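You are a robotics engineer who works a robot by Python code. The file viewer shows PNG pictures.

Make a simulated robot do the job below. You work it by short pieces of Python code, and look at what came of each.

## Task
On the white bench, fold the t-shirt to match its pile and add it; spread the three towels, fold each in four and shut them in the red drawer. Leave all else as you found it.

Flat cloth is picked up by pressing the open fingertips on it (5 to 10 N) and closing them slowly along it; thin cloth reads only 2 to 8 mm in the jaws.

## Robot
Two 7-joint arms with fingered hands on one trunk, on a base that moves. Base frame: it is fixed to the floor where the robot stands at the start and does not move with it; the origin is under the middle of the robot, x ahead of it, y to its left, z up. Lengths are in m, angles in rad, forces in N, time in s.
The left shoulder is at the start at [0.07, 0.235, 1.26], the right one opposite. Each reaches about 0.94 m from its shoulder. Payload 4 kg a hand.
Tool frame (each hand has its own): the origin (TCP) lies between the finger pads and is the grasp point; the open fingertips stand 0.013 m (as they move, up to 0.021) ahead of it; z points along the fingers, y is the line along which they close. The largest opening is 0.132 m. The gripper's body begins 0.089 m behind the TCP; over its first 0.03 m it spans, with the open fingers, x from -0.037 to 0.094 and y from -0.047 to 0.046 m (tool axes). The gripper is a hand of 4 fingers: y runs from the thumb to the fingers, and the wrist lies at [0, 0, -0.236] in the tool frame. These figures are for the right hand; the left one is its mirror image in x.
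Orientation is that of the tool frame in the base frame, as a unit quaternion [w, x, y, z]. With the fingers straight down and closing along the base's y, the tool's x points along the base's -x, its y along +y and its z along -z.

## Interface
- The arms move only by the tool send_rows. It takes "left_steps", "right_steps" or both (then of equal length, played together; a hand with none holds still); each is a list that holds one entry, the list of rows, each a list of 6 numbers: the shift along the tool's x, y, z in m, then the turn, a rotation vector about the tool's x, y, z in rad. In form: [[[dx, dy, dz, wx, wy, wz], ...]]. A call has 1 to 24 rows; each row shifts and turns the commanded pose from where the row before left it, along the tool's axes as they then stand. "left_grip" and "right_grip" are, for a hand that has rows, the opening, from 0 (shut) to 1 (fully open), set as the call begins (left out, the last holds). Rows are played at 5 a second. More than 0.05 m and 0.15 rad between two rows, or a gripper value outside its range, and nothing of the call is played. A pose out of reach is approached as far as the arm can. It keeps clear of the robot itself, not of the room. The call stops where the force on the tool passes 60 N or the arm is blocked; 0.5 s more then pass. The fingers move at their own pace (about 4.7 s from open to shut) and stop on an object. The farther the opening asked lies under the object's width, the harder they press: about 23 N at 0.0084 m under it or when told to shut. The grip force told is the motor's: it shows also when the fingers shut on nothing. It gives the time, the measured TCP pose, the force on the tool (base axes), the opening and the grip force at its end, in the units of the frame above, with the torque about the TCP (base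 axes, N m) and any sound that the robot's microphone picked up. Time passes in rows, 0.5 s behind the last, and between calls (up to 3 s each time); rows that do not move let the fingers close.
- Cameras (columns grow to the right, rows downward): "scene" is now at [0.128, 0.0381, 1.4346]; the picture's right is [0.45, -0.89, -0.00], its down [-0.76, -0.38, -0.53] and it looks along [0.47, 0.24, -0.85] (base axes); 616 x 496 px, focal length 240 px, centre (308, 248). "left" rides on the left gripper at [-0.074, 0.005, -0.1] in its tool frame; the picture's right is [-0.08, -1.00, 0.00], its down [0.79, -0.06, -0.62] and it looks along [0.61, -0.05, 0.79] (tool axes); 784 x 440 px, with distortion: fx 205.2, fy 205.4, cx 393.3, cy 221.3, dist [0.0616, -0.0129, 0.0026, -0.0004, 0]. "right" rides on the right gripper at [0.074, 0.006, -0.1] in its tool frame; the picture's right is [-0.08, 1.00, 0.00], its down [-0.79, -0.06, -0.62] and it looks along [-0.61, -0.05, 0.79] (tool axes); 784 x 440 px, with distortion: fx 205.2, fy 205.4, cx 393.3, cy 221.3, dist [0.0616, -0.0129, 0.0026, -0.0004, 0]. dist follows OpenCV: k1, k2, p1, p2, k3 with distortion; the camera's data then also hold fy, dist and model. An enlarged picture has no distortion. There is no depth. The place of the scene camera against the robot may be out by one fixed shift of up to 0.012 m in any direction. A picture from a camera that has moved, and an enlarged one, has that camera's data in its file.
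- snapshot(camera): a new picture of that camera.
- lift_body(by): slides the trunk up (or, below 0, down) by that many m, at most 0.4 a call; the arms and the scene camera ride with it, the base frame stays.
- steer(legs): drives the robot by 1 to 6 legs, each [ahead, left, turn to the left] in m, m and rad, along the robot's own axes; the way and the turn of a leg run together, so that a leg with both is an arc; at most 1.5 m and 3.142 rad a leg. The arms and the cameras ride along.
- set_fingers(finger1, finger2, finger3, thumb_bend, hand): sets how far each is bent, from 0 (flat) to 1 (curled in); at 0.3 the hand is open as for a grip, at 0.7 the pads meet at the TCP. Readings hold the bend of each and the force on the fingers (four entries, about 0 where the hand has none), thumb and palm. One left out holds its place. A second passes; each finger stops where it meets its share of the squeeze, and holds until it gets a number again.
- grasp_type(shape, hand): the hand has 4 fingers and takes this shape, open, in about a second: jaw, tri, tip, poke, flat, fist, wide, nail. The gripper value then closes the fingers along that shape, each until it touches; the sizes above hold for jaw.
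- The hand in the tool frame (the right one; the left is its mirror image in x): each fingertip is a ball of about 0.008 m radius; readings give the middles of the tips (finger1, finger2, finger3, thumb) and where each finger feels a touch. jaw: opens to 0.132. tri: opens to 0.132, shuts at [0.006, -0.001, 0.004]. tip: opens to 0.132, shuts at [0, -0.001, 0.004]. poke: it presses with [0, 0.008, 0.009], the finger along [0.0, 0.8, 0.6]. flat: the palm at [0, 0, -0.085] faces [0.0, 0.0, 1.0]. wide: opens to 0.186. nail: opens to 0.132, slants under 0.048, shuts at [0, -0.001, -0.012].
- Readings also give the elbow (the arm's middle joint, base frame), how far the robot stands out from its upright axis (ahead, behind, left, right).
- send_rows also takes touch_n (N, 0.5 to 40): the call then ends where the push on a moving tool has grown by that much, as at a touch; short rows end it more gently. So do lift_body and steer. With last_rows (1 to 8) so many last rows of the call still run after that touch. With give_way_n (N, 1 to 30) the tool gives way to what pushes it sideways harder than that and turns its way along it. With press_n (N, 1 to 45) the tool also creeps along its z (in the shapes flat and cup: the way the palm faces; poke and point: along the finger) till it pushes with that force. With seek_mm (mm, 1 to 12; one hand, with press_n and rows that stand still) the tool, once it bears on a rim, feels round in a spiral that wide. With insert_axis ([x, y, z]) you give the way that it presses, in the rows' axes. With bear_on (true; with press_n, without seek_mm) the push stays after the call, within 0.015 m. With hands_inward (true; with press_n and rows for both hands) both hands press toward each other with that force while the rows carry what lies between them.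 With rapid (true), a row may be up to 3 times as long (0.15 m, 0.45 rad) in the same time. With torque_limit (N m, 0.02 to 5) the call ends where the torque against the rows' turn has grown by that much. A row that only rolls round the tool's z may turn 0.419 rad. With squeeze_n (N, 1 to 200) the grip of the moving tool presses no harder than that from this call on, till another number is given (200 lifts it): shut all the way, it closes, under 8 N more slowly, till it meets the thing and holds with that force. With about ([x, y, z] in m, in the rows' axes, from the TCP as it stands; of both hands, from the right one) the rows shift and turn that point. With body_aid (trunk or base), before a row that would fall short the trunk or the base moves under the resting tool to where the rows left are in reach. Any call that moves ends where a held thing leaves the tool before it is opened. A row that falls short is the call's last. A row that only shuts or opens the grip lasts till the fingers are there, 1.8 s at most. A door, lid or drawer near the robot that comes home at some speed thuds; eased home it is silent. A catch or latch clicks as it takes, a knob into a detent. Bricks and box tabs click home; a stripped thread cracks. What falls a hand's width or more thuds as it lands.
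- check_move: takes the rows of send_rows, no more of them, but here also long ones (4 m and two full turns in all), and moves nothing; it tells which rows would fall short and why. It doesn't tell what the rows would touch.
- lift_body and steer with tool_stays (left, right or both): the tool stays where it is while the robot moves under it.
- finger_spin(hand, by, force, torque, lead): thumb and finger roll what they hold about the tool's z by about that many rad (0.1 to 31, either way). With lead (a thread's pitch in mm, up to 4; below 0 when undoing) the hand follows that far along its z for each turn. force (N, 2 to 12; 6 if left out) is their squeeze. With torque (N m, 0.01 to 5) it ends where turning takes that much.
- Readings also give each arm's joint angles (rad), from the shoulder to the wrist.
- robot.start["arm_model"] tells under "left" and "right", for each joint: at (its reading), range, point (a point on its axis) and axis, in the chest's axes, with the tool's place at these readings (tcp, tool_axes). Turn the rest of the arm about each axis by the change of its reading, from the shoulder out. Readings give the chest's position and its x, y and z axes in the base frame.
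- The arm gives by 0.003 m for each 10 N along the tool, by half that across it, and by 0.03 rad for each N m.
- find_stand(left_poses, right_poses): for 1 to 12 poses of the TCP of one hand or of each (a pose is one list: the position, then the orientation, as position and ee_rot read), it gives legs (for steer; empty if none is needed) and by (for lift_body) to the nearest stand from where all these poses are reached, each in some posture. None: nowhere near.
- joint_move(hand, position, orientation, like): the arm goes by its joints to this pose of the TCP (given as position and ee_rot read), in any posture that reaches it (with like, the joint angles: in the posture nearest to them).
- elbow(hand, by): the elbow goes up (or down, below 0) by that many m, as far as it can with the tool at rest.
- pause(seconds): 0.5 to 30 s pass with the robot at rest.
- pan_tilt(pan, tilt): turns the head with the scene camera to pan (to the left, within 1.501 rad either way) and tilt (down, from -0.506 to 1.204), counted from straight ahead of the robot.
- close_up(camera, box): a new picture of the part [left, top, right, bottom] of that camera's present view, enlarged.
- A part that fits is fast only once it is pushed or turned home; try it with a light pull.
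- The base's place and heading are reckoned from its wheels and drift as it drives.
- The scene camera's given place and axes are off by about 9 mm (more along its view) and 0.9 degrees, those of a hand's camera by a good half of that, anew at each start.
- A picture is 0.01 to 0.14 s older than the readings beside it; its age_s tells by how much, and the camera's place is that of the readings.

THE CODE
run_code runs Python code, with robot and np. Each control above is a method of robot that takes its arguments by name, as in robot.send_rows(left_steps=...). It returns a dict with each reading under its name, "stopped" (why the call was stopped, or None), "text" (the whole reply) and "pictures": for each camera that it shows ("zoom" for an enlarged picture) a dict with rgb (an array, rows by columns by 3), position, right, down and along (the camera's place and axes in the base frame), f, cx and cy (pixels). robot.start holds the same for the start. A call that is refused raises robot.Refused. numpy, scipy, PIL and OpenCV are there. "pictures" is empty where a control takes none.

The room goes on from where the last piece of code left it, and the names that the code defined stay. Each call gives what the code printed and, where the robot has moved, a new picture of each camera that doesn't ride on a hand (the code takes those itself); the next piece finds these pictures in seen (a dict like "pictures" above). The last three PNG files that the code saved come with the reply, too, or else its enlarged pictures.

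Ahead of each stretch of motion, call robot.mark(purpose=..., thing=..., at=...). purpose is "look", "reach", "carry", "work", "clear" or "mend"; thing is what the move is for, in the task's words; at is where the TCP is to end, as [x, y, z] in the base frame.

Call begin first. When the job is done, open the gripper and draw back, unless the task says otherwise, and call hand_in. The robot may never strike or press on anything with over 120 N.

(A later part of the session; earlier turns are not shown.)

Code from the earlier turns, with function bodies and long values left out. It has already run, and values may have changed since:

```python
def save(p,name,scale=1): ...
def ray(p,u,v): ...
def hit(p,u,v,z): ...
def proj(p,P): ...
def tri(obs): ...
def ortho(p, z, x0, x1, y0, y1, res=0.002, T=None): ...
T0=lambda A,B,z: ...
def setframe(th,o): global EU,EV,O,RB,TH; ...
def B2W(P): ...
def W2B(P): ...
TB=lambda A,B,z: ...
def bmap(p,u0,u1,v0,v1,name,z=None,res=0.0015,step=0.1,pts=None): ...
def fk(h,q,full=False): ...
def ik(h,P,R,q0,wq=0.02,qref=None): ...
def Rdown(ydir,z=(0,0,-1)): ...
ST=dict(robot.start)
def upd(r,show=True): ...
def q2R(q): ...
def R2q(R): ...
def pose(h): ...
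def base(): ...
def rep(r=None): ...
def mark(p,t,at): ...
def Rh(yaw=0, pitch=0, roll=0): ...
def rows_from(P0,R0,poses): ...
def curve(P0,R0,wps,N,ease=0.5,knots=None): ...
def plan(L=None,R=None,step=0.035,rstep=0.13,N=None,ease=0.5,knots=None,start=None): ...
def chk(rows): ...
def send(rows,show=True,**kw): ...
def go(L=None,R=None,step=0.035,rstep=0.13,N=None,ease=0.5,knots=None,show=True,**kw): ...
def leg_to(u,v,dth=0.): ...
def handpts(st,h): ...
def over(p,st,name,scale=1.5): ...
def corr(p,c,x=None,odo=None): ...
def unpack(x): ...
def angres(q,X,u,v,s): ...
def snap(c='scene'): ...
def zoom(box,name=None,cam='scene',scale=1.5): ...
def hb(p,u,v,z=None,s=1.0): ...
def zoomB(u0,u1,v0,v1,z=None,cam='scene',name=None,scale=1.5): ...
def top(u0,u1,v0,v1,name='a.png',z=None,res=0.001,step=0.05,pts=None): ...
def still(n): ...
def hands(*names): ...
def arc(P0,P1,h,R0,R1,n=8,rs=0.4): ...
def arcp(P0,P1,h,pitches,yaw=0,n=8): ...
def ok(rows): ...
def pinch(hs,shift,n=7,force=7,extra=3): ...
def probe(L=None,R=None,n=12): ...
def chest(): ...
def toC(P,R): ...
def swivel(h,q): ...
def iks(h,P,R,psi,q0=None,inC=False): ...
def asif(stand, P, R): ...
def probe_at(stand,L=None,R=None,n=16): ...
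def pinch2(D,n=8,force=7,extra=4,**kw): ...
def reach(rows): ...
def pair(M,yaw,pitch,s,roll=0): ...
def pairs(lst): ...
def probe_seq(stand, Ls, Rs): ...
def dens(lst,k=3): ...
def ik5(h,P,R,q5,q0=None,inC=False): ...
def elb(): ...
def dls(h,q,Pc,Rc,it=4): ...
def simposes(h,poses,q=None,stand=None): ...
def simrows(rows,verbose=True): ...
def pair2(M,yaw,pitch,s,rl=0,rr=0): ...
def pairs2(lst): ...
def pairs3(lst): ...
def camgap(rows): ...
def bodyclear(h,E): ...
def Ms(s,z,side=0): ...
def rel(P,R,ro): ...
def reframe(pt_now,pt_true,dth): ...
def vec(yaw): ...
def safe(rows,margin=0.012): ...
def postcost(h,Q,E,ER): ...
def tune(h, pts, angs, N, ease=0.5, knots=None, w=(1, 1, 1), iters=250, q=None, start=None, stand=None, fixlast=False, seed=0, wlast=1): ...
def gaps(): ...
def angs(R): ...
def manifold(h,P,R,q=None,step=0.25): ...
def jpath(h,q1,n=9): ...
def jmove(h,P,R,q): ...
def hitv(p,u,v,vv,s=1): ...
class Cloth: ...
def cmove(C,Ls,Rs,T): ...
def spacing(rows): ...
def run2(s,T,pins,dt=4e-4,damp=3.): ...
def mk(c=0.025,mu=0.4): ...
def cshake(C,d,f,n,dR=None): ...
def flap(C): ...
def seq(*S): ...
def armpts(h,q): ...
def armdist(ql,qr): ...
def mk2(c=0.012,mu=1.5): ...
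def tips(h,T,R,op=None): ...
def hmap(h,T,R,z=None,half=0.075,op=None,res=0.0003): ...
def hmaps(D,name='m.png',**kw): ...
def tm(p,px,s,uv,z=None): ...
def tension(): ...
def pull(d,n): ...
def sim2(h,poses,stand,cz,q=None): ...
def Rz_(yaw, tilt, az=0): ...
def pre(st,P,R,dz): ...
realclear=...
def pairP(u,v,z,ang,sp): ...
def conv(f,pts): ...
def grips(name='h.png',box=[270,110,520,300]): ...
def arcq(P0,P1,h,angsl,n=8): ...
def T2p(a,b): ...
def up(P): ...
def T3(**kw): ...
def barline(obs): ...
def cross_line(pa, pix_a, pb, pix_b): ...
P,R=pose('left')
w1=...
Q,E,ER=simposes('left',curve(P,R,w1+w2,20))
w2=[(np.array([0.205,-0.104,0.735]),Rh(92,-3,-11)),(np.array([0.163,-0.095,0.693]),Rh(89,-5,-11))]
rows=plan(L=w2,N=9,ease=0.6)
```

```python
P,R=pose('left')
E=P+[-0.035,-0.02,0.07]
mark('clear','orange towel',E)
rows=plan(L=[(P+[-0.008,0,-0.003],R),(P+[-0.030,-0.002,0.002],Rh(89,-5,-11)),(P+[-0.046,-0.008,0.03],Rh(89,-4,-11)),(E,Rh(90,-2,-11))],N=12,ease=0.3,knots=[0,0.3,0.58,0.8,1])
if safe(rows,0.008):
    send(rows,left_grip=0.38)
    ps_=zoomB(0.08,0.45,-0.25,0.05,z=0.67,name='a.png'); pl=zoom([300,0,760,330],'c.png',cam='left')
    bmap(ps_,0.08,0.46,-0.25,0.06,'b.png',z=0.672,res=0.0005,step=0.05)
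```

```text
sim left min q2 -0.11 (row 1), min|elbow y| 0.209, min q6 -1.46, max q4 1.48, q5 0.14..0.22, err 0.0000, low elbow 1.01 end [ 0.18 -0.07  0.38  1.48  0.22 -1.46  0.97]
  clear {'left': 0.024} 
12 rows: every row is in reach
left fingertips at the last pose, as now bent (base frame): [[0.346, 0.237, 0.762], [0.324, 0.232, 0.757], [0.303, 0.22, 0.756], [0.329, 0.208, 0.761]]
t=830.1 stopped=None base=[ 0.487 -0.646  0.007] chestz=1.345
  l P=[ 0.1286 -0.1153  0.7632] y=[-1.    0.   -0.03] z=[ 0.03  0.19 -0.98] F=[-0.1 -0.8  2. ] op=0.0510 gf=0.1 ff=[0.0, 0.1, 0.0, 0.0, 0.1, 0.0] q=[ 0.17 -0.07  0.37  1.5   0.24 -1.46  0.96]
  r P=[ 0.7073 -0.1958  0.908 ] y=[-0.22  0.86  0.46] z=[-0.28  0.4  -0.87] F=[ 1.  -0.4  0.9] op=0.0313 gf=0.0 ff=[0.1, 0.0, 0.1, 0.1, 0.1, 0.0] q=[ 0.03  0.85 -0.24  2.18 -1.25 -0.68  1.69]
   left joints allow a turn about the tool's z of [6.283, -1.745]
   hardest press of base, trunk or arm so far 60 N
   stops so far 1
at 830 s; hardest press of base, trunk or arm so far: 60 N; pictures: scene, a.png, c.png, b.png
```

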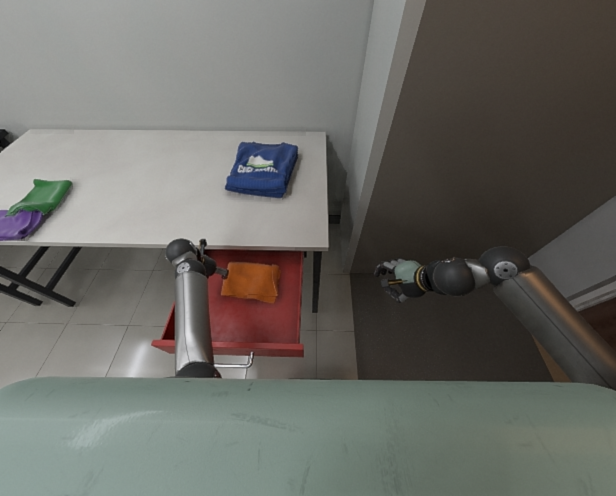

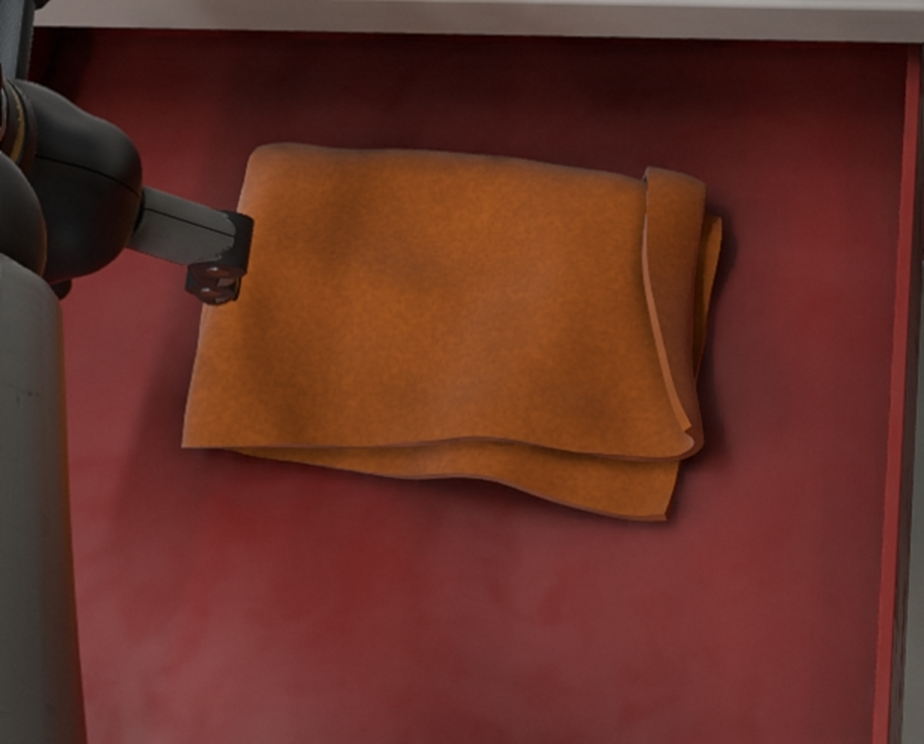

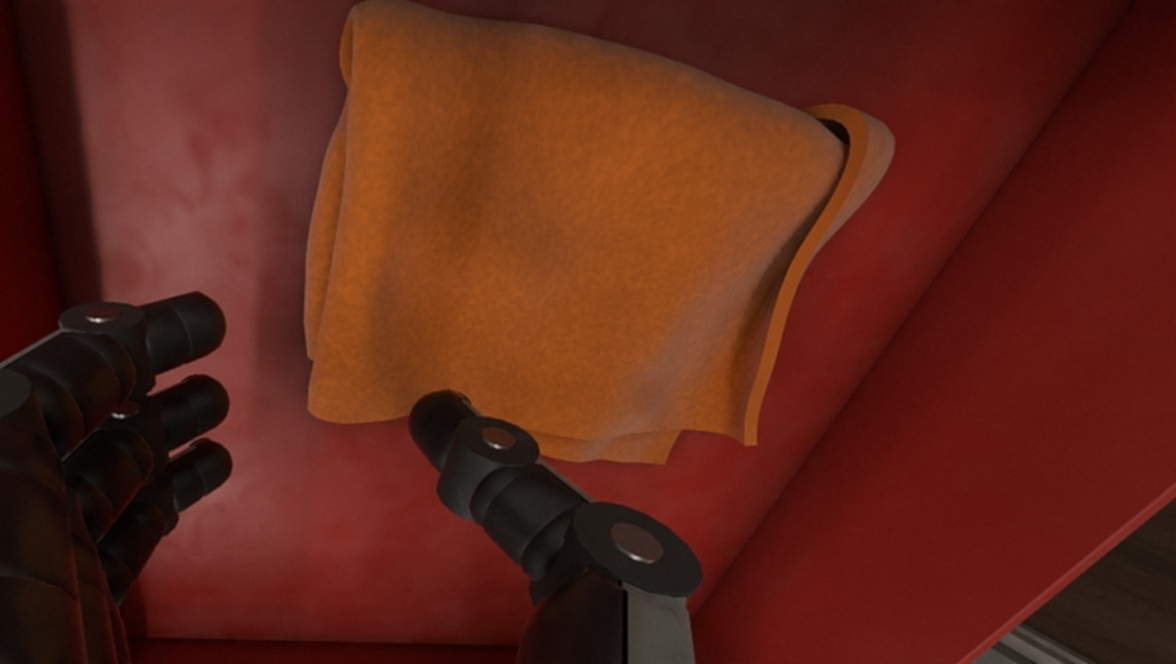

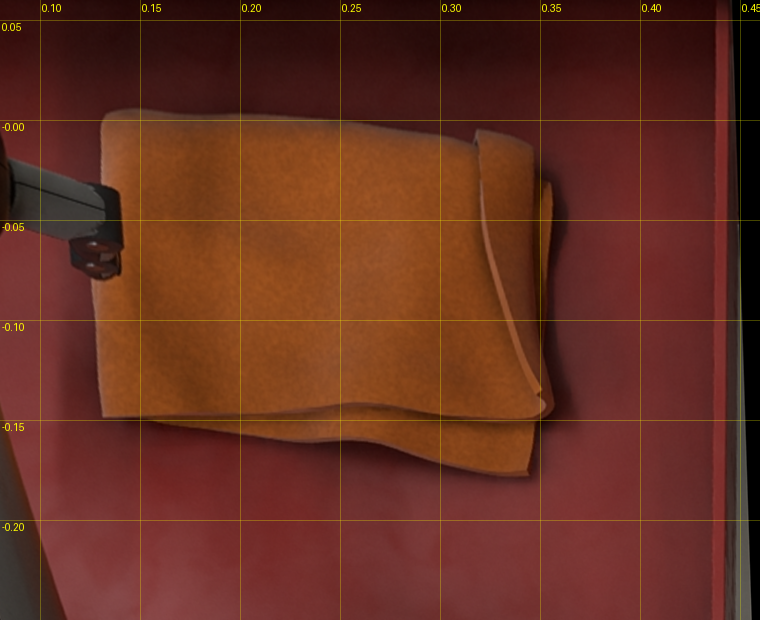

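```python
T=np.array([0.225,-0.112,0.692]); RT=Rh(92,-1,-9)
mark('carry','orange towel',T+[0.075,0.012,0])
rows=plan(L=[(np.array([0.195,-0.113,0.735]),Rh(91,-1,-10)),(T,RT)],N=7)
if safe(rows,0.012):
    send(rows,show=False); print(pose('left')[0].round(4),ST['left_force'],realclear('left'))
    r=send({'left':still(5)},press_n=4,show=False); print(pose('left')[0].round(4),ST['left_force'],ST['left_finger forces'],realclear('left'))
    P,R=pose('left'); rows=plan(L=[(P+[0.073,0.012,0],R)],N=7); print(safe(rows,0.012))
    pl=zoom([300,0,760,330],'c.png',cam='left')
```

```text
sim left min q2 -0.12 (row 7), min|elbow y| 0.199, min q6 -1.44, max q4 1.49, q5 0.25..0.34, err 0.0000, low elbow 1.01 end [ 0.17 -0.12  0.16  1.27  0.34 -1.25  1.11]
  clear {'left': 0.018} 
7 rows: every row is in reach
left fingertips at the last pose, as now bent (base frame): [[0.365, 0.173, 0.69], [0.343, 0.167, 0.687], [0.321, 0.16, 0.683], [0.363, 0.101, 0.689]]
[ 0.2253 -0.1115  0.6917] [-0.7, -0.3, 1.9] 0.018
[ 0.225  -0.111   0.6904] [-0.7, 0.0, 1.9] [0.1, 0.0, 0.0, 0.0, 0.1, 0.0] 0.018
  sim left min q2 -0.17 (row 7), min|elbow y| 0.177, min q6 -1.25, max q4 1.26, q5 0.36..0.45, err 0.0000, low elbow 1.01 end [ 0.21 -0.17  0.01  1.2   0.45 -1.22  1.17]
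  clear {'left': 0.005} 
7 rows: every row is in reach
left fingertips at the last pose, as now bent (base frame): [[0.396, 0.106, 0.688], [0.374, 0.1, 0.684], [0.353, 0.093, 0.681], [0.394, 0.034, 0.687]]
False
at 833 s; hardest press of base, trunk or arm so far: 60 N; pictures: scene, c.png
```

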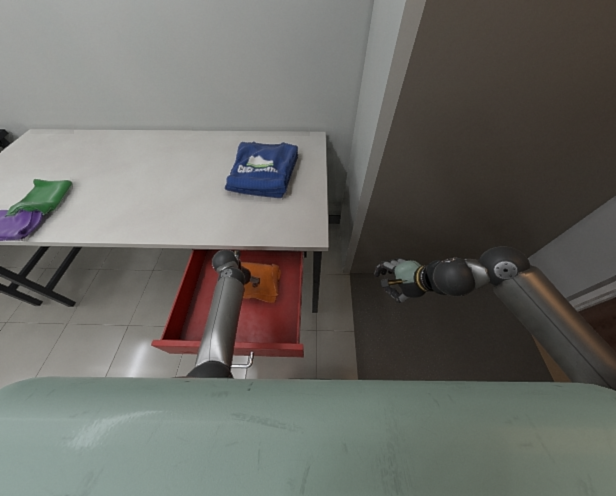

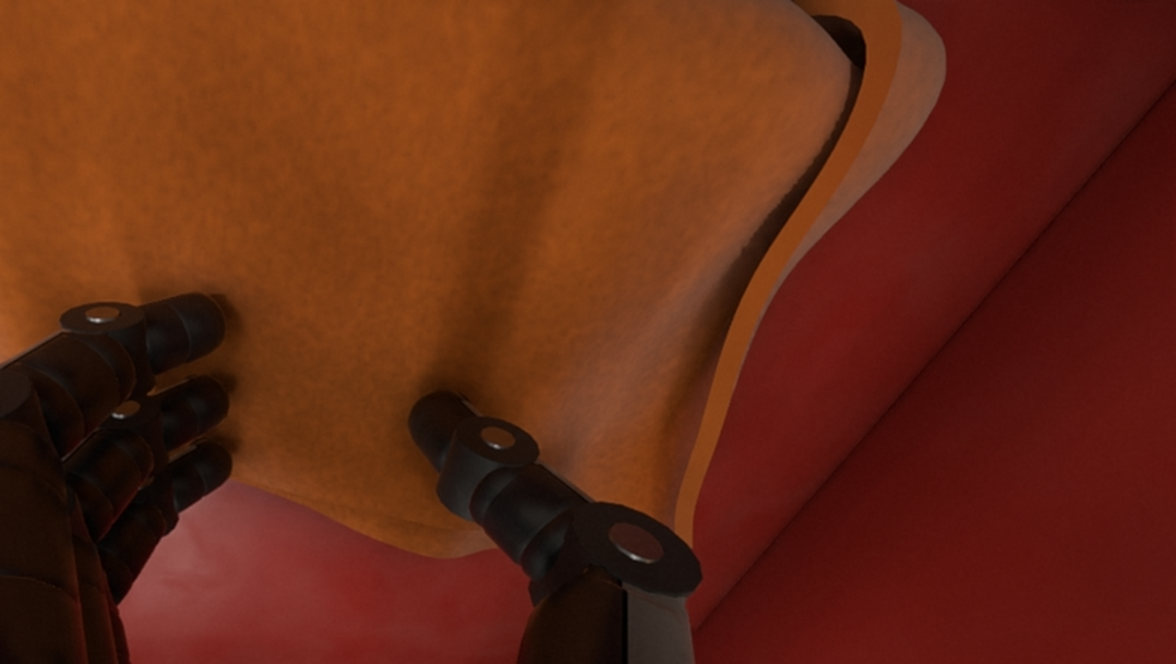

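```python
P,R=pose('left')
for yw,pt,rl,dv in ((92,0,-5,0.005),(92,2,-5,0.005),(95,1,-4,0.0),(92,3,-7,0.01)):
    R1=Rh(yw,pt,rl); P1=P+[0,0,-0.007]
    Q,E,ER=simposes('left',curve(P,R,[(P1,R1)],3)); q=Q[-1]; c1=bodyclear('left',E)
    Q,E,ER=simposes('left',curve(P1,R1,[(P1+[0.073,dv,0],R1)],7),q); print(yw,pt,rl,c1,bodyclear('left',E),Q[-1].round(2),(P1+[0.073,dv,0]+R1@[-0.094,0,-0.089]).round(3))
```

```text
92 0 -5 0.019 0.009 [ 0.24 -0.15 -0.03  1.13  0.48 -1.26  1.19] [ 0.295 -0.02   0.78 ]
92 2 -5 0.019 0.01 [ 0.25 -0.13 -0.08  1.12  0.51 -1.26  1.21] [ 0.298 -0.02   0.78 ]
95 1 -4 0.019 0.009 [ 0.24 -0.14 -0.06  1.12  0.53 -1.27  1.23] [ 0.292 -0.024  0.779]
92 3 -7 0.019 0.01 [ 0.24 -0.13 -0.1   1.12  0.52 -1.22  1.21] [ 0.3   -0.018  0.783]
at 833 s; hardest press of base, trunk or arm so far: 60 N; pictures: none, as the robot has not moved
```

```python
P,R=pose('left'); R1=Rh(92,1,-5)
send(plan(L=[(P+[0,0,-0.0065],R1)],N=3),show=False); print(pose('left')[0].round(4),ST['left_force'])
if ST['left_force'][2]<3.2:
    send({'left':still(4)},press_n=4.5,show=False); print(pose('left')[0].round(4),ST['left_force'])
P,R=pose('left'); rows=plan(L=[(P+[0.070,0.008,0],R)],N=7)
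if safe(rows,0.005):
    send(rows); print(realclear('left'))
    ps_=zoomB(0.10,0.47,-0.27,0.05,z=0.68,name='a.png'); pl=zoom([300,0,760,330],'c.png',cam='left')
```

```text
[ 0.2251 -0.111   0.6853] [0.6, -0.1, 5.7]
  sim left min q2 -0.13 (row 7), min|elbow y| 0.186, min q6 -1.29, max q4 1.18, q5 0.42..0.49, err 0.0000, low elbow 1.02 end [ 0.25 -0.13 -0.06  1.12  0.49 -1.26  1.2 ]
  clear {'left': 0.01} 
7 rows: every row is in reach
left fingertips at the last pose, as now bent (base frame): [[0.391, 0.107, 0.681], [0.369, 0.101, 0.679], [0.347, 0.094, 0.677], [0.389, 0.036, 0.68]]
t=836.2 stopped=None base=[ 0.487 -0.646  0.007] chestz=1.345
  l P=[ 0.2944 -0.1032  0.685 ] y=[-1.   -0.04  0.02] z=[-0.02  0.09 -1.  ] F=[-1.7 -0.7  6.3] op=0.0493 gf=0.1 ff=[0.0, 0.1, 0.1, 0.0, 0.0, 0.0] q=[ 0.24 -0.14 -0.06  1.14  0.51 -1.27  1.18]
  r P=[ 0.7075 -0.1959  0.9079] y=[-0.22  0.86  0.46] z=[-0.28  0.4  -0.87] F=[ 1.2 -0.6  0.8] op=0.0313 gf=0.0 ff=[0.0, 0.0, 0.0, 0.0, 0.1, 0.0] q=[ 0.03  0.85 -0.24  2.18 -1.25 -0.68  1.69]
   left joints allow a turn about the tool's z of [6.283, 0.0]
   hardest press of base, trunk or arm so far 60 N
   stops so far 1
0.011
at 837 s; hardest press of base, trunk or arm so far: 60 N; pictures: scene, a.png, c.png
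```

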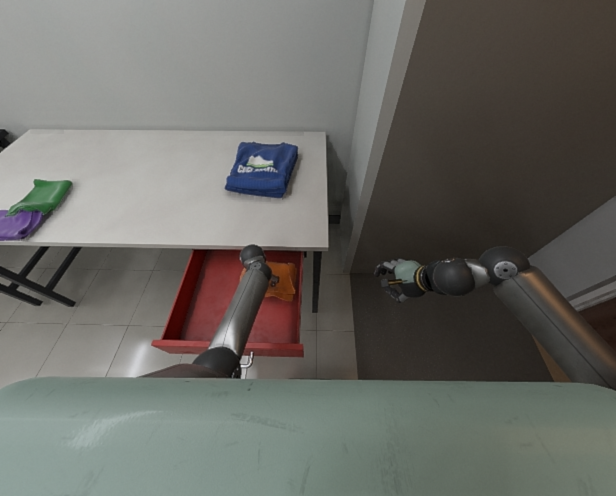

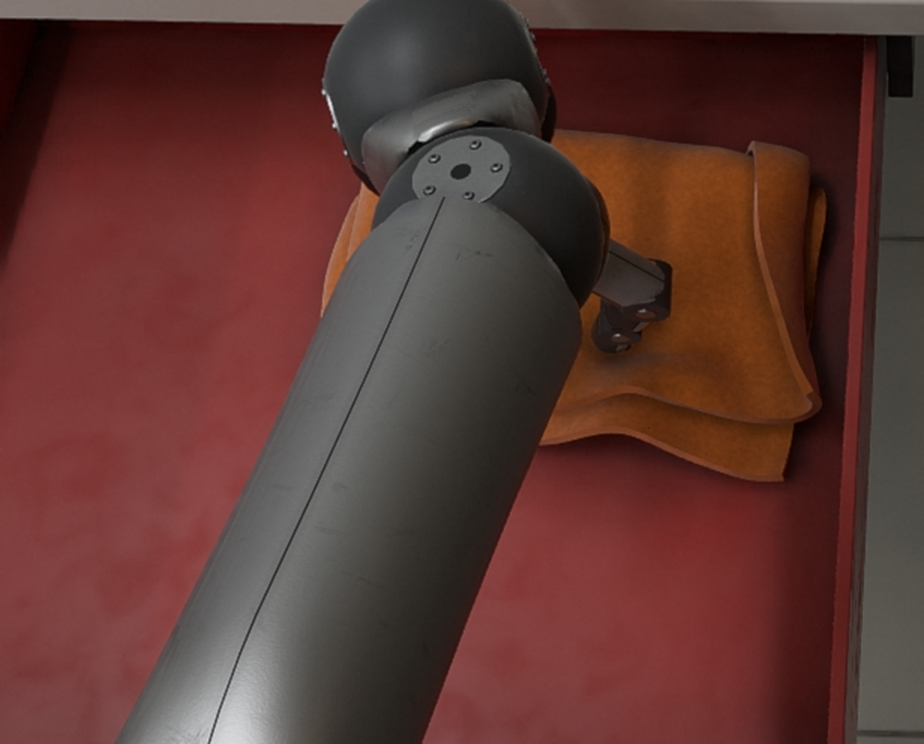

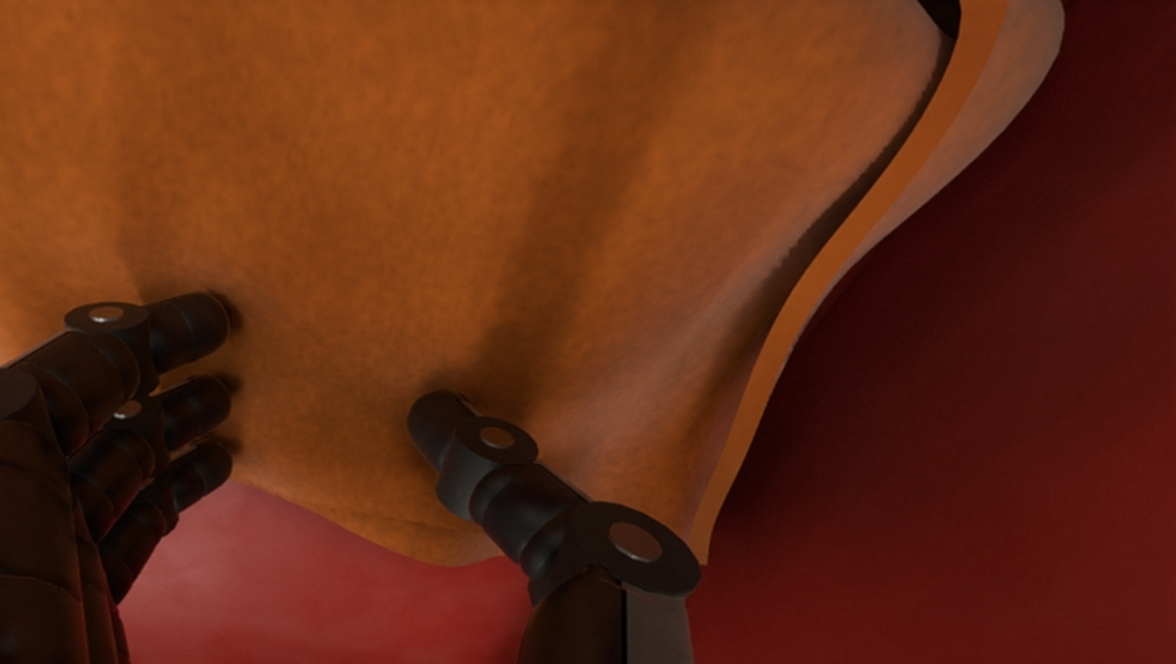

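```python
def chain(h,segs,q=None,start=None,verbose=True):
    # segs: (stand, cz, [(P,R)...], N); each starts from the last pose kept fixed against the robot
    b=base(); cz0=ST['chest position'][2]
    P,R=start or pose(h); q=np.array(ST[h+'_joint angles']) if q is None else q; cost=0; out=[]
    for st,cz,w,N in segs:
        wr=[pre(st,p_,r_,cz0-cz) for p_,r_ in w]
        Q,E,ER=simposes(h,curve(P,R,wr,N),q); q=Q[-1]; P,R=wr[-1]; cost+=postcost(h,Q,E,ER)
        out.append((ER.max().round(3),bodyclear(h,E),q.round(2)))
        if verbose: print('   ',h,'err %.3f clear %.3f'%out[-1][:2],'q',q.round(2),'q5 %.2f..%.2f q6min %.2f'%(Q[:,4].min(),Q[:,4].max(),Q[:,5].min()))
    return cost,out
def stand_for(th,d,lat=0.,mid=(-0.655,0.165)):
    a=np.radians(th); return (mid[0]+d*np.sin(a)-lat*np.cos(a),mid[1]-d*np.cos(a)-lat*np.sin(a),a)
b=tuple(base()); PL,RL=pose('left')
SD=(0.17,-0.665,0.0)
for th,d,lat in ((40,0.45,0.0),(40,0.45,0.03)):
  st=stand_for(th,d,lat); print('stand',np.round(st,3))
  for yR,pR in ((-90,-12),(90,12)):
    y2=yR-90
    rl=0
    segs=[(st,1.345,[(np.array([-0.60,0.27,0.93]),Rh((yR+th+15)/2,12,8)),(np.array([-0.645,0.28,0.89]),Rh(yR,pR,rl))],20),
          (st,1.345,[(np.array([-0.65,0.28,0.825]),Rh(yR,pR,rl))],5),
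          (st,1.345,[(np.array([-0.69,0.28,0.92]),Rh(yR,pR*0.6,rl))],6),
          (SD,1.33,[(np.array([0.29,-0.10,0.90]),Rh(y2,pR*0.8,0))],14),
          (SD,1.33,[(np.array([0.29,-0.285,0.69]),Rh(y2,pR*0.3,0))],16)]
    print(' right yaw',yR); chain('right',segs)
  segs=[(b,1.345,[(PL+[0,-0.02,0.12],RL)],6),(st,1.345,[(np.array([-0.65,0.05,0.89]),Rh(90,10,0))],12),
        (st,1.345,[(np.array([-0.652,0.05,0.825]),Rh(90,10,0))],5),
        (st,1.345,[(np.array([-0.69,0.05,0.92]),Rh(90,8,0))],6),
        (SD,1.33,[(np.array([0.06,-0.10,0.90]),Rh(0,12,0))],14),
        (SD,1.33,[(np.array([0.06,-0.285,0.69]),Rh(0,4,0))],16)]
  print(' left'); chain('left',segs)
```

```text
stand [-0.366 -0.18   0.698]
 right yaw -90
    right err 1.773 clear -0.111 q [ 1.17  0.33 -2.29  2.11  1.47 -1.81 -3.  ] q5 -1.47..1.47 q6min -2.01
    right err 0.267 clear 0.039 q [ 1.08  0.26 -2.32  1.95  1.47 -1.8  -3.  ] q5 1.47..1.47 q6min -1.80
    right err 0.272 clear 0.039 q [ 1.22  0.24 -2.2   2.05  1.47 -1.98 -3.  ] q5 1.47..1.47 q6min -1.98
    right err 0.267 clear 0.039 q [ 0.82  0.4  -1.52  1.82  1.47 -2.01 -3.  ] q5 1.47..1.47 q6min -2.01
    right err 0.126 clear 0.039 q [ 0.37  0.34 -1.54  1.69  1.47 -1.76 -3.  ] q5 1.47..1.47 q6min -2.01
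 right yaw 90
    right err 0.000 clear 0.039 q [ 1.04  0.5  -1.27  1.61 -1.38 -0.48  1.64] q5 -1.47..-1.31 q6min -0.70
    right err 0.000 clear 0.039 q [ 0.96  0.47 -1.33  1.47 -1.21 -0.52  1.48] q5 -1.36..-1.21 q6min -0.52
    right err 0.000 clear 0.039 q [ 1.21  0.32 -1.36  1.39 -1.46 -0.37  1.69] q5 -1.47..-1.25 q6min -0.51
    right err 0.000 clear 0.039 q [ 1.21  0.47 -1.4   1.53 -1.47 -0.47  2.57] q5 -1.47..-1.47 q6min -0.47
    right err 0.000 clear 0.039 q [ 0.8   0.52 -1.62  1.6  -1.04 -0.71  2.47] q5 -1.46..-1.04 q6min -0.71
 left
    left err 0.000 clear 0.012 q [ 0.19  0.06 -0.34  1.57  0.71 -1.68  1.22] q5 0.53..0.71 q6min -1.68
    left err 0.003 clear 0.039 q [-0.    0.19 -0.71  2.14 -0.07 -2.01  1.65] q5 -0.07..0.71 q6min -2.01
    left err 0.000 clear 0.039 q [-0.03  0.23 -0.74  1.99 -0.07 -1.83  1.69] q5 -0.07..-0.07 q6min -1.99
    left err 0.740 clear -0.003 q [ 0.87  0.89 -0.9   2.51  1.17 -2.01  1.9 ] q5 -0.93..1.17 q6min -2.01
    left err 0.102 clear 0.022 q [ 0.28 -0.06 -0.24  1.73 -0.17 -1.81  0.4 ] q5 -0.17..1.06 q6min -2.01
    left err 0.000 clear 0.023 q [-0.16  0.12 -0.41  1.69 -0.13 -1.43  0.55] q5 -0.17..-0.13 q6min -1.81
stand [-0.389 -0.199  0.698]
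 right yaw -90
    right err 1.268 clear 0.039 q [ 2.97  2.57  2.57  2.19 -0.09 -1.16 -3.  ] q5 -1.47..-0.09 q6min -2.01
    right err 0.213 clear 0.039 q [ 2.97  2.57  2.57  2.06 -0.16 -1.02 -3.  ] q5 -0.16..-0.10 q6min -1.14
    right err 0.273 clear 0.039 q [ 2.97  2.57  2.57  2.24 -0.07 -1.16 -3.  ] q5 -0.15..-0.07 q6min -1.16
    right err 0.271 clear 0.039 q [ 2.97  2.57  2.57  2.24  0.14 -1.25 -2.48] q5 -0.06..0.14 q6min -1.25
    right err 0.234 clear 0.039 q [ 2.97  2.57  2.57  1.88 -0.6  -1.05 -1.8 ] q5 -0.60..0.12 q6min -1.25
 right yaw 90
    right err 0.000 clear 0.039 q [ 1.01  0.57 -1.23  1.63 -1.39 -0.48  1.59] q5 -1.47..-1.30 q6min -0.68
    right err 0.000 clear 0.039 q [ 0.93  0.53 -1.28  1.5  -1.22 -0.52  1.43] q5 -1.36..-1.22 q6min -0.52
    right err 0.000 clear 0.039 q [ 1.2   0.4  -1.35  1.44 -1.46 -0.36  1.67] q5 -1.47..-1.26 q6min -0.51
    right err 0.000 clear 0.039 q [ 1.21  0.47 -1.4   1.53 -1.47 -0.47  2.57] q5 -1.47..-1.47 q6min -0.47
    right err 0.000 clear 0.039 q [ 0.8   0.52 -1.62  1.6  -1.04 -0.71  2.47] q5 -1.46..-1.04 q6min -0.71
 left
    left err 0.000 clear 0.012 q [ 0.19  0.06 -0.34  1.57  0.71 -1.68  1.22] q5 0.53..0.71 q6min -1.68
    left err 0.018 clear 0.039 q [ 0.07  0.22 -0.85  2.09  0.08 -2.01  1.66] q5 0.08..0.71 q6min -2.01
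    left err 0.000 clear 0.039 q [ 0.06  0.22 -0.88  1.94  0.08 -1.84  1.68] q5 0.07..0.08 q6min -2.00
    left err 0.444 clear 0.039 q [-0.03  0.88 -1.05  2.18  0.81 -2.01  1.54] q5 -0.15..0.81 q6min -2.01
    left err 1.125 clear 0.039 q [-1.15  2.57  0.45  2.51  1.47 -2.01  0.77] q5 1.47..1.47 q6min -2.01
    left err 0.681 clear 0.039 q [-1.15  2.57  0.24  2.51  1.47 -2.01  0.77] q5 1.47..1.47 q6min -2.01
at 837 s; hardest press of base, trunk or arm so far: 60 N; pictures: none, as the robot has not moved
```

```python
st=stand_for(40,0.465,0.0); print(np.round(st,3))
segsL=[(b,1.345,[(PL+[0,-0.03,0.11],Rh(88,2,-8))],6),(st,1.345,[(np.array([-0.645,0.05,0.895]),Rh(90,14,-8))],12),
        (st,1.345,[(np.array([-0.655,0.055,0.825]),Rh(90,14,-3))],5),
        (st,1.345,[(np.array([-0.70,0.055,0.925]),Rh(90,14,-10))],6),
        (SD,1.33,[(np.array([0.062,-0.085,0.905]),Rh(0,18,0))],14),
        (SD,1.33,[(np.array([0.062,-0.285,0.69]),Rh(0,4,0))],16)]
chain('left',segsL)
segsR=[(st,1.345,[(np.array([-0.58,0.25,0.92]),Rh(72,16,6)),(np.array([-0.635,0.28,0.895]),Rh(90,14,0))],18),
        (st,1.345,[(np.array([-0.645,0.28,0.825]),Rh(90,13,0))],5),
        (st,1.345,[(np.array([-0.69,0.28,0.925]),Rh(90,12,0))],6),
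        (SD,1.33,[(np.array([0.287,-0.085,0.905]),Rh(0,16,0))],14),
        (SD,1.33,[(np.array([0.287,-0.285,0.69]),Rh(0,4,0))],16)]
chain('right',segsR)
for (Pl,Rl),(Pr,Rr) in zip([s[2][-1] for s in segsL[1:]],[s[2][-1] for s in segsR]):
    print('cam tips apart %.3f'%np.linalg.norm((Pl+Rl@[-0.094,0,-0.10])-(Pr+Rr@[0.094,0,-0.10])))
```

```text
[-0.356 -0.191  0.698]
    left err 0.000 clear 0.012 q [ 0.12  0.05 -0.32  1.62  0.68 -1.6   1.17] q5 0.53..0.68 q6min -1.60
    left err 0.000 clear 0.039 q [ 0.27  0.44 -1.14  2.19  0.47 -1.9   1.56] q5 0.47..0.68 q6min -1.90
    left err 0.000 clear 0.039 q [ 0.2   0.37 -1.09  1.96  0.49 -1.79  1.47] q5 0.47..0.49 q6min -1.88
    left err 0.000 clear 0.039 q [ 0.21  0.46 -0.94  2.23  0.51 -1.91  1.33] q5 0.49..0.51 q6min -1.91
    left err 0.000 clear 0.039 q [ 0.3   0.05 -0.44  1.76  0.29 -1.72  0.15] q5 0.29..0.51 q6min -1.90
    left err 0.000 clear 0.039 q [-0.17  0.07 -0.46  1.68  0.3  -1.43  0.15] q5 0.29..0.31 q6min -1.72
    right err 0.000 clear 0.039 q [ 0.97  0.52 -1.14  1.61 -1.41 -0.53  1.57] q5 -1.47..-1.30 q6min -0.72
    right err 0.000 clear 0.039 q [ 0.9   0.46 -1.21  1.43 -1.23 -0.57  1.39] q5 -1.39..-1.23 q6min -0.57
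    right err 0.000 clear 0.039 q [ 1.11  0.35 -1.2   1.41 -1.47 -0.47  1.6 ] q5 -1.47..-1.27 q6min -0.56
    right err 0.000 clear 0.039 q [ 1.13  0.48 -1.3   1.57 -1.47 -0.63  2.55] q5 -1.47..-1.47 q6min -0.63
    right err 0.000 clear 0.039 q [ 0.72  0.53 -1.51  1.6  -1.08 -0.77  2.42] q5 -1.46..-1.08 q6min -0.77
cam tips apart 0.058
cam tips apart 0.043
cam tips apart 0.058
cam tips apart 0.037
cam tips apart 0.037
at 837 s; hardest press of base, trunk or arm so far: 60 N; pictures: none, as the robot has not moved
```

```python
b=tuple(base()); PL,RL=pose('left'); PR,RR=pose('right')
HL=(np.array([-0.640,0.05,0.90]),Rh(90,14,-8)); HR=(np.array([-0.630,0.285,0.90]),Rh(90,14,4))
wL=[(PL+[0.003,-0.008,0.045],Rh(90,1,-7)),(PL+[0.035,-0.06,0.15],Rh(76,7,-9)),pre(st,*HL,0)]
mR=pre(st,np.array([-0.575,0.26,0.92]),Rh(72,17,7),0)
wR=[(PR+(mR[0]-PR)*0.25,Rh(18,25,10)),mR,pre(st,*HR,0)]
rows=plan(L=wL,R=wR,N=18,knots=[0,0.2,0.55,1])
print(wL[-1][0].round(3),wR[-1][0].round(3))
if safe(rows,0.005) and camgap(rows)>0.06:
    mark('reach','green and purple towels',[-0.645,0.17,0.83])
    send(rows,left_grip=0.48,right_grip=0.45)
    ps_=zoomB(0.10,0.47,-0.27,0.05,z=0.68,name='a.png'); hands('h.png')
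```

```text
[ 0.422 -0.279  0.9  ] [ 0.579 -0.104  0.9  ]
  sim left min q2 -0.13 (row 1), min|elbow y| 0.187, min q6 -1.92, max q4 2.20, q5 0.46..0.69, err 0.0000, low elbow 1.00 end [ 0.28  0.44 -1.16  2.2   0.46 -1.92  1.58]
  sim right min q2 0.52 (row 18), min|elbow y| 0.387, min q6 -0.69, max q4 2.17, q5 -1.47..-1.28, err 0.0000, low elbow 1.10 end [ 0.95  0.52 -1.07  1.57 -1.45 -0.46  1.51]
  clear {'left': 0.011, 'right': 0.039} camgap 0.095
18 rows: every row is in reach
left fingertips at the last pose, as now bent (base frame): [[0.276, -0.079, 0.905], [0.256, -0.069, 0.902], [0.236, -0.058, 0.899], [0.228, -0.13, 0.887]]
right fingertips at the last pose, as now bent (base frame): [[0.44, -0.175, 0.902], [0.462, -0.183, 0.9], [0.482, -0.193, 0.899], [0.442, -0.227, 0.89]]
t=841.2 stopped=None base=[ 0.487 -0.646  0.007] chestz=1.345
  l P=[ 0.4211 -0.2791  0.8985] y=[-0.75  0.61  0.24] z=[-0.09  0.26 -0.96] F=[ 0.  -0.6  1.8] op=0.0640 gf=0.1 ff=[0.1, 0.1, 0.1, 0.1, 0.1, 0.0] q=[ 0.28  0.44 -1.17  2.21  0.44 -1.91  1.61]
  r P=[ 0.5796 -0.1041  0.8999] y=[-0.75  0.62  0.24] z=[-0.23  0.1  -0.97] F=[ 1.  -0.3  0.4] op=0.0586 gf=0.0 ff=[0.1, 0.0, 0.1, 0.0, 0.0, 0.0] q=[ 1.1   0.58 -1.32  1.62 -1.3  -0.34  1.59]
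   left joints allow a turn about the tool's z of [5.061, -1.571]
   right joints allow a turn about the tool's z of [1.396, -5.061]
   hardest press of base, trunk or arm so far 60 N
   stops so far 1
at 841 s; hardest press of base, trunk or arm so far: 60 N; pictures: scene, a.png, h.png
```

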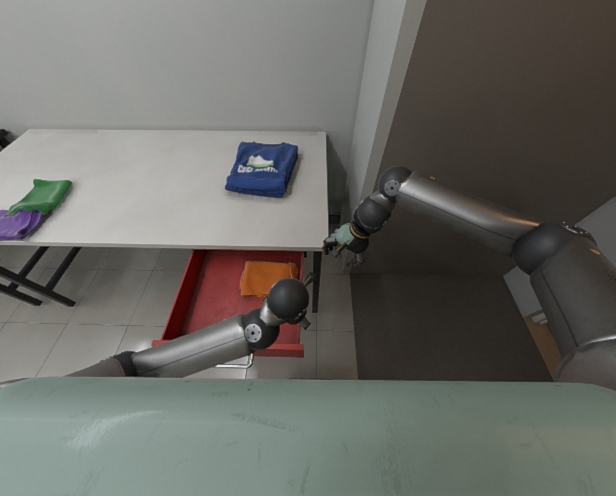

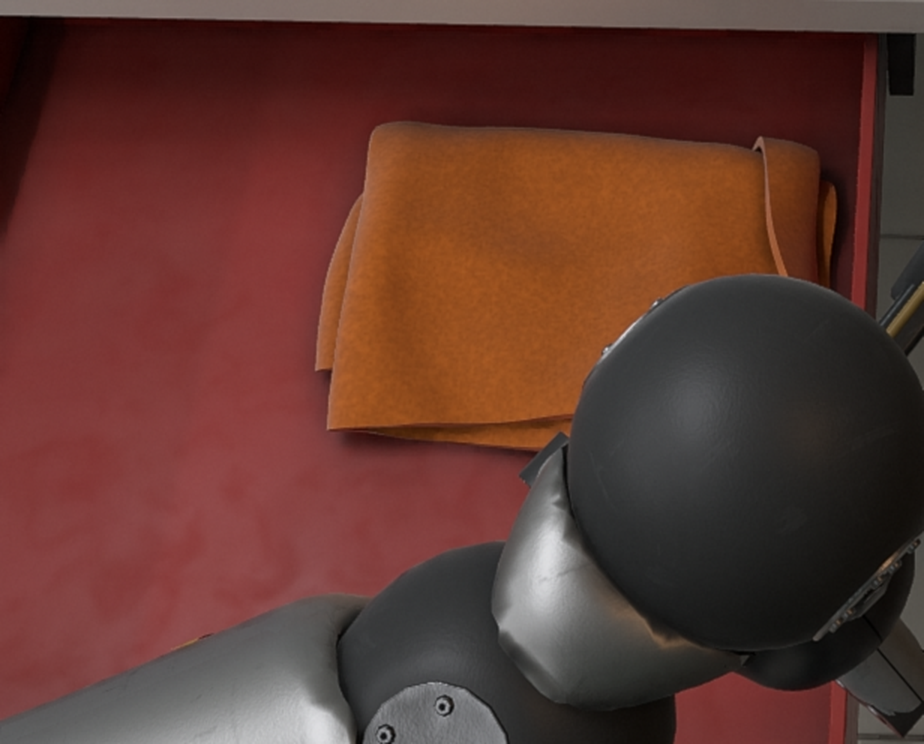

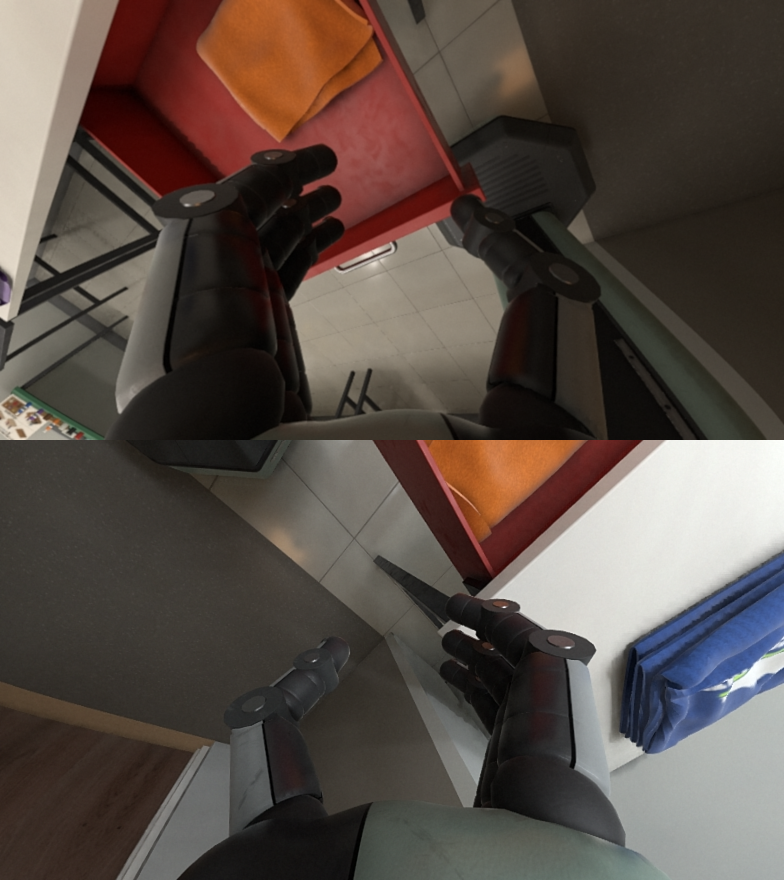

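```python
def legs_via(pts):
    b=base().copy(); out=[]
    for u,v,t in pts:
        a=t-b[2]; fw=np.array([-np.sin(b[2]),np.cos(b[2])]); lf=np.array([-np.cos(b[2]),-np.sin(b[2])])
        D=np.array([u,v])-b[:2]; d=np.array([D@fw,D@lf]); c,s=np.cos(-a/2),np.sin(-a/2); d=np.array([[c,-s],[s,c]])@d/np.sinc(a/2/np.pi)
        out.append([float(d[0]),float(d[1]),float(a)]); b=np.array([u,v,t])
    return out
L=legs_via([(-0.29,-0.55,np.radians(12)),st]); print(np.round(L,3))
upd(robot.steer(legs=L))
save(snap('scene'),'a.png',1.5); hands('h.png')
```

```text
[[ 0.179  0.763  0.202]
 [ 0.355 -0.099  0.489]]
t=848.3 stopped=None base=[-0.378 -0.183  0.648] chestz=1.345
  l P=[-0.6453  0.0749  0.8988] y=[-0.97  0.05  0.24] z=[-0.23  0.16 -0.96] F=[ 0.6 -0.4  1. ] op=0.0640 gf=0.0 ff=[0.1, 0.0, 0.1, 0.0, 0.0, 0.0] q=[ 0.28  0.44 -1.17  2.21  0.44 -1.91  1.61]
  r P=[-0.622   0.3095  0.8999] y=[-0.97  0.05  0.24] z=[-0.24 -0.05 -0.97] F=[1.  0.2 0.2] op=0.0586 gf=0.0 ff=[0.0, 0.0, 0.0, 0.0, 0.1, 0.0] q=[ 1.1   0.58 -1.32  1.62 -1.3  -0.34  1.59]
   hardest press of base, trunk or arm so far 60 N
   stops so far 1
at 848 s; hardest press of base, trunk or arm so far: 60 N; pictures: scene, a.png, h.png
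```

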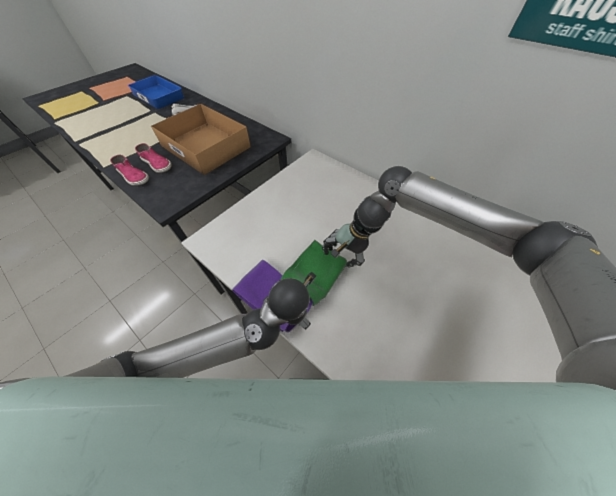

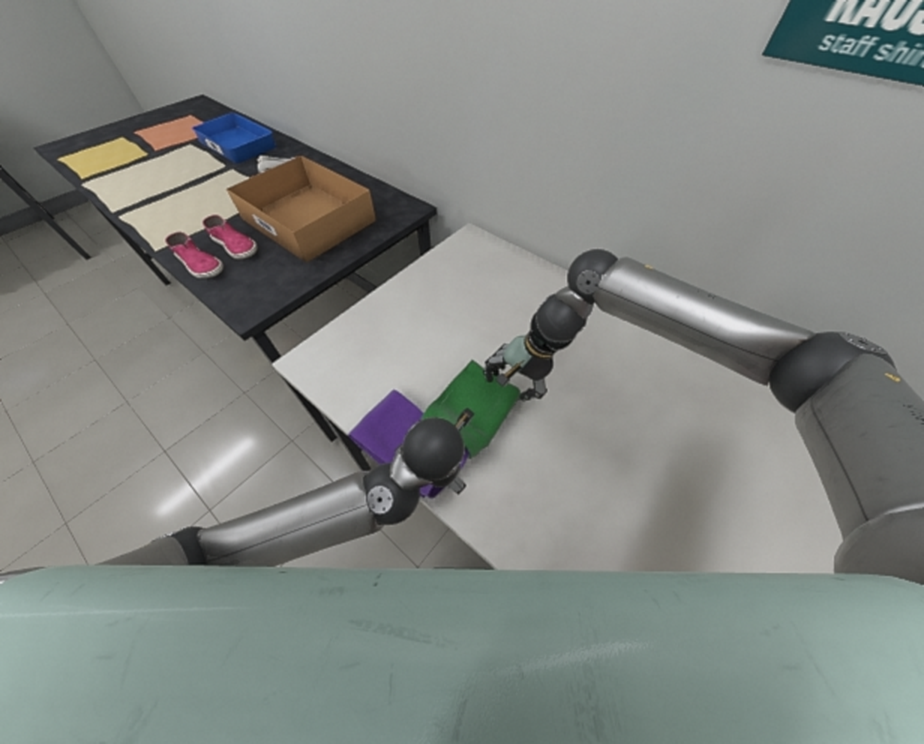

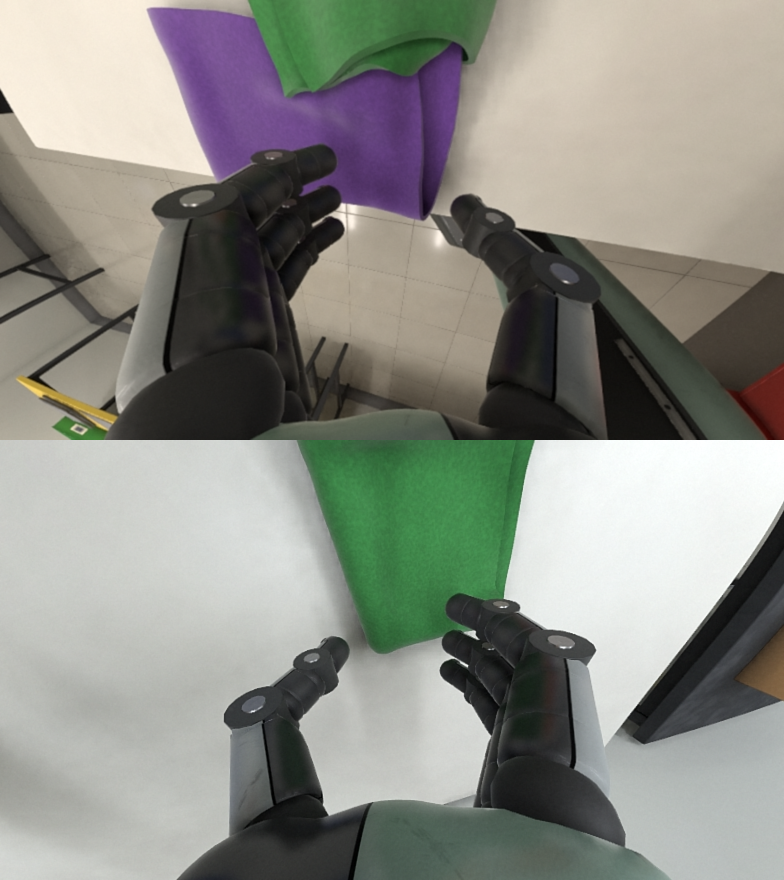

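```python
p=snap('scene')
print('corners',hb(p,182,242.5).round(3),hb(p,312,149.5).round(3),'edge',hb(p,330,379).round(3))
TL=np.array([-0.655,0.058,0.826]); TR=np.array([-0.648,0.285,0.826]); RLg=Rh(88,14,-3); RRg=Rh(92,13,2)
hmaps({'left':(TL,RLg),'right':(TR,RRg)},half=0.09,z=0.812)
pl=zoom([230,0,600,300],'c.png',cam='left')
```

```text
corners [-1.173  0.049  0.797] [-1.138  0.838  0.798] edge [-0.453  0.014  0.798]
at 848 s; hardest press of base, trunk or arm so far: 60 N; pictures: m.png, c.png
```

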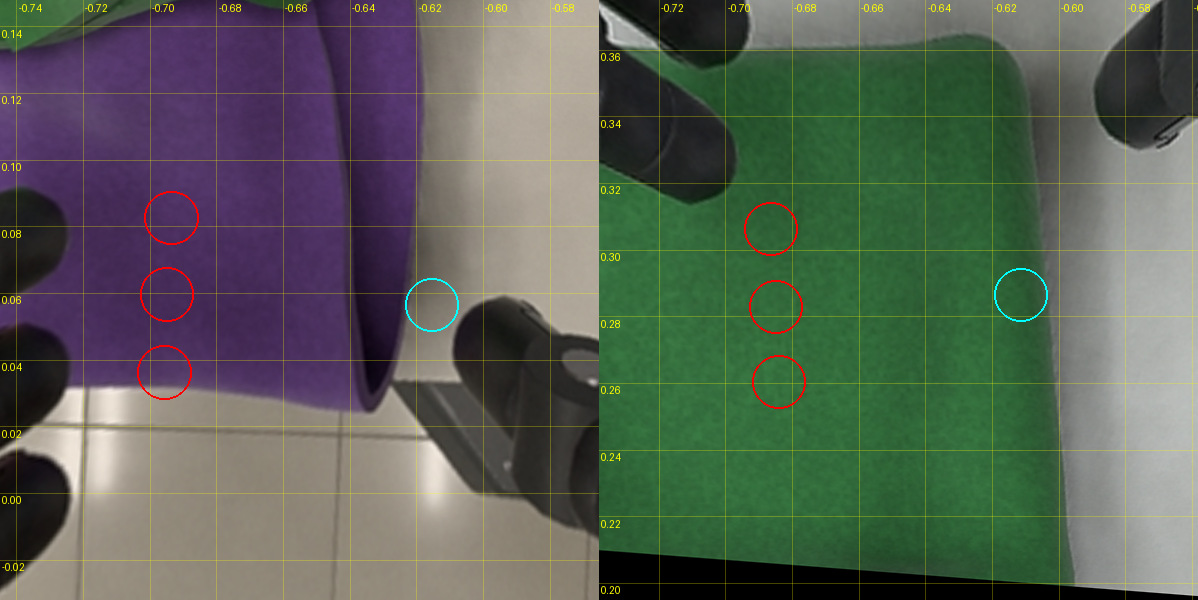

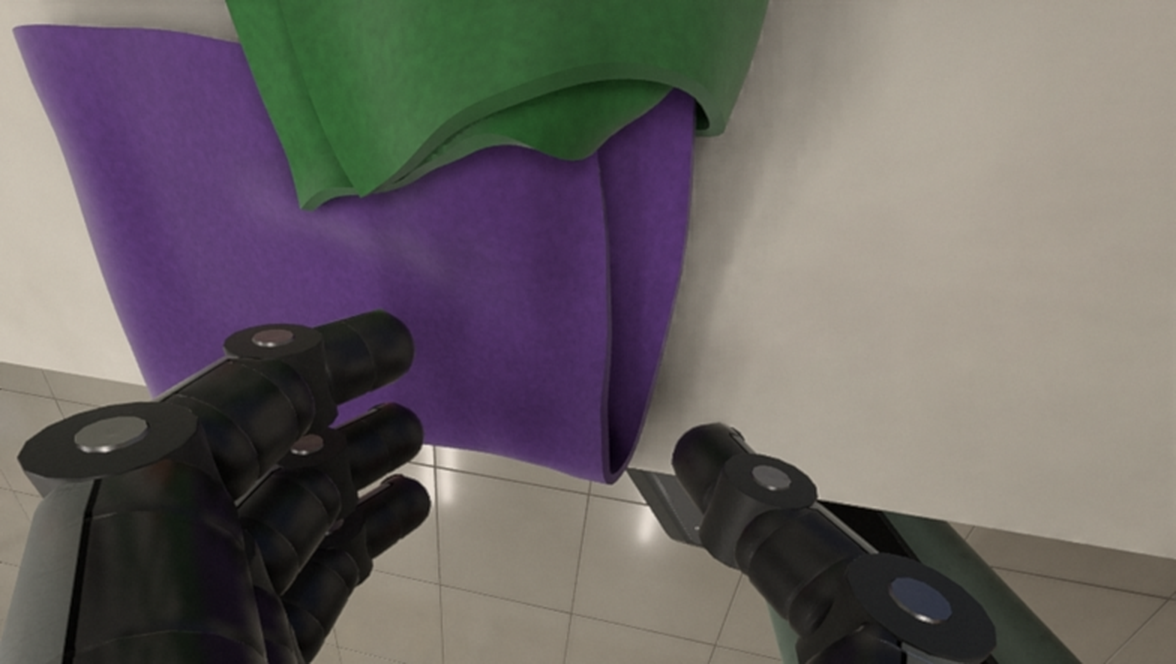

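```python
reframe((-1.173,0.049),(-1.188,0.0),-0.046)
print('corners',hb(p,182,242.5).round(3),hb(p,312,149.5).round(3),'edge',hb(p,330,379).round(3))
print(pose('left')[0].round(3),pose('right')[0].round(3))
TL=np.array([-0.665,0.062,0.826]); TR=np.array([-0.648,0.275,0.826]); RLg=Rh(90,14,-3); RRg=Rh(96,13,2)
hmaps({'left':(TL,RLg),'right':(TR,RRg)},half=0.09,z=0.812)
print((TL+RLg@[-0.094,0,-0.10]).round(3),(TR+RRg@[0.094,0,-0.10]).round(3))
```

```text
frame 0.21777380523530843 [0.3998 0.366  0.    ] base [-0.3831 -0.1949  0.6942]
corners [-1.188 -0.     0.797] [-1.19   0.79   0.798] edge [-0.467 -0.002  0.798]
[-0.662  0.05   0.899] [-0.65   0.286  0.9  ]
[-0.64   0.151  0.928] [-0.615  0.187  0.927]
at 848 s; hardest press of base, trunk or arm so far: 60 N; pictures: m.png
```

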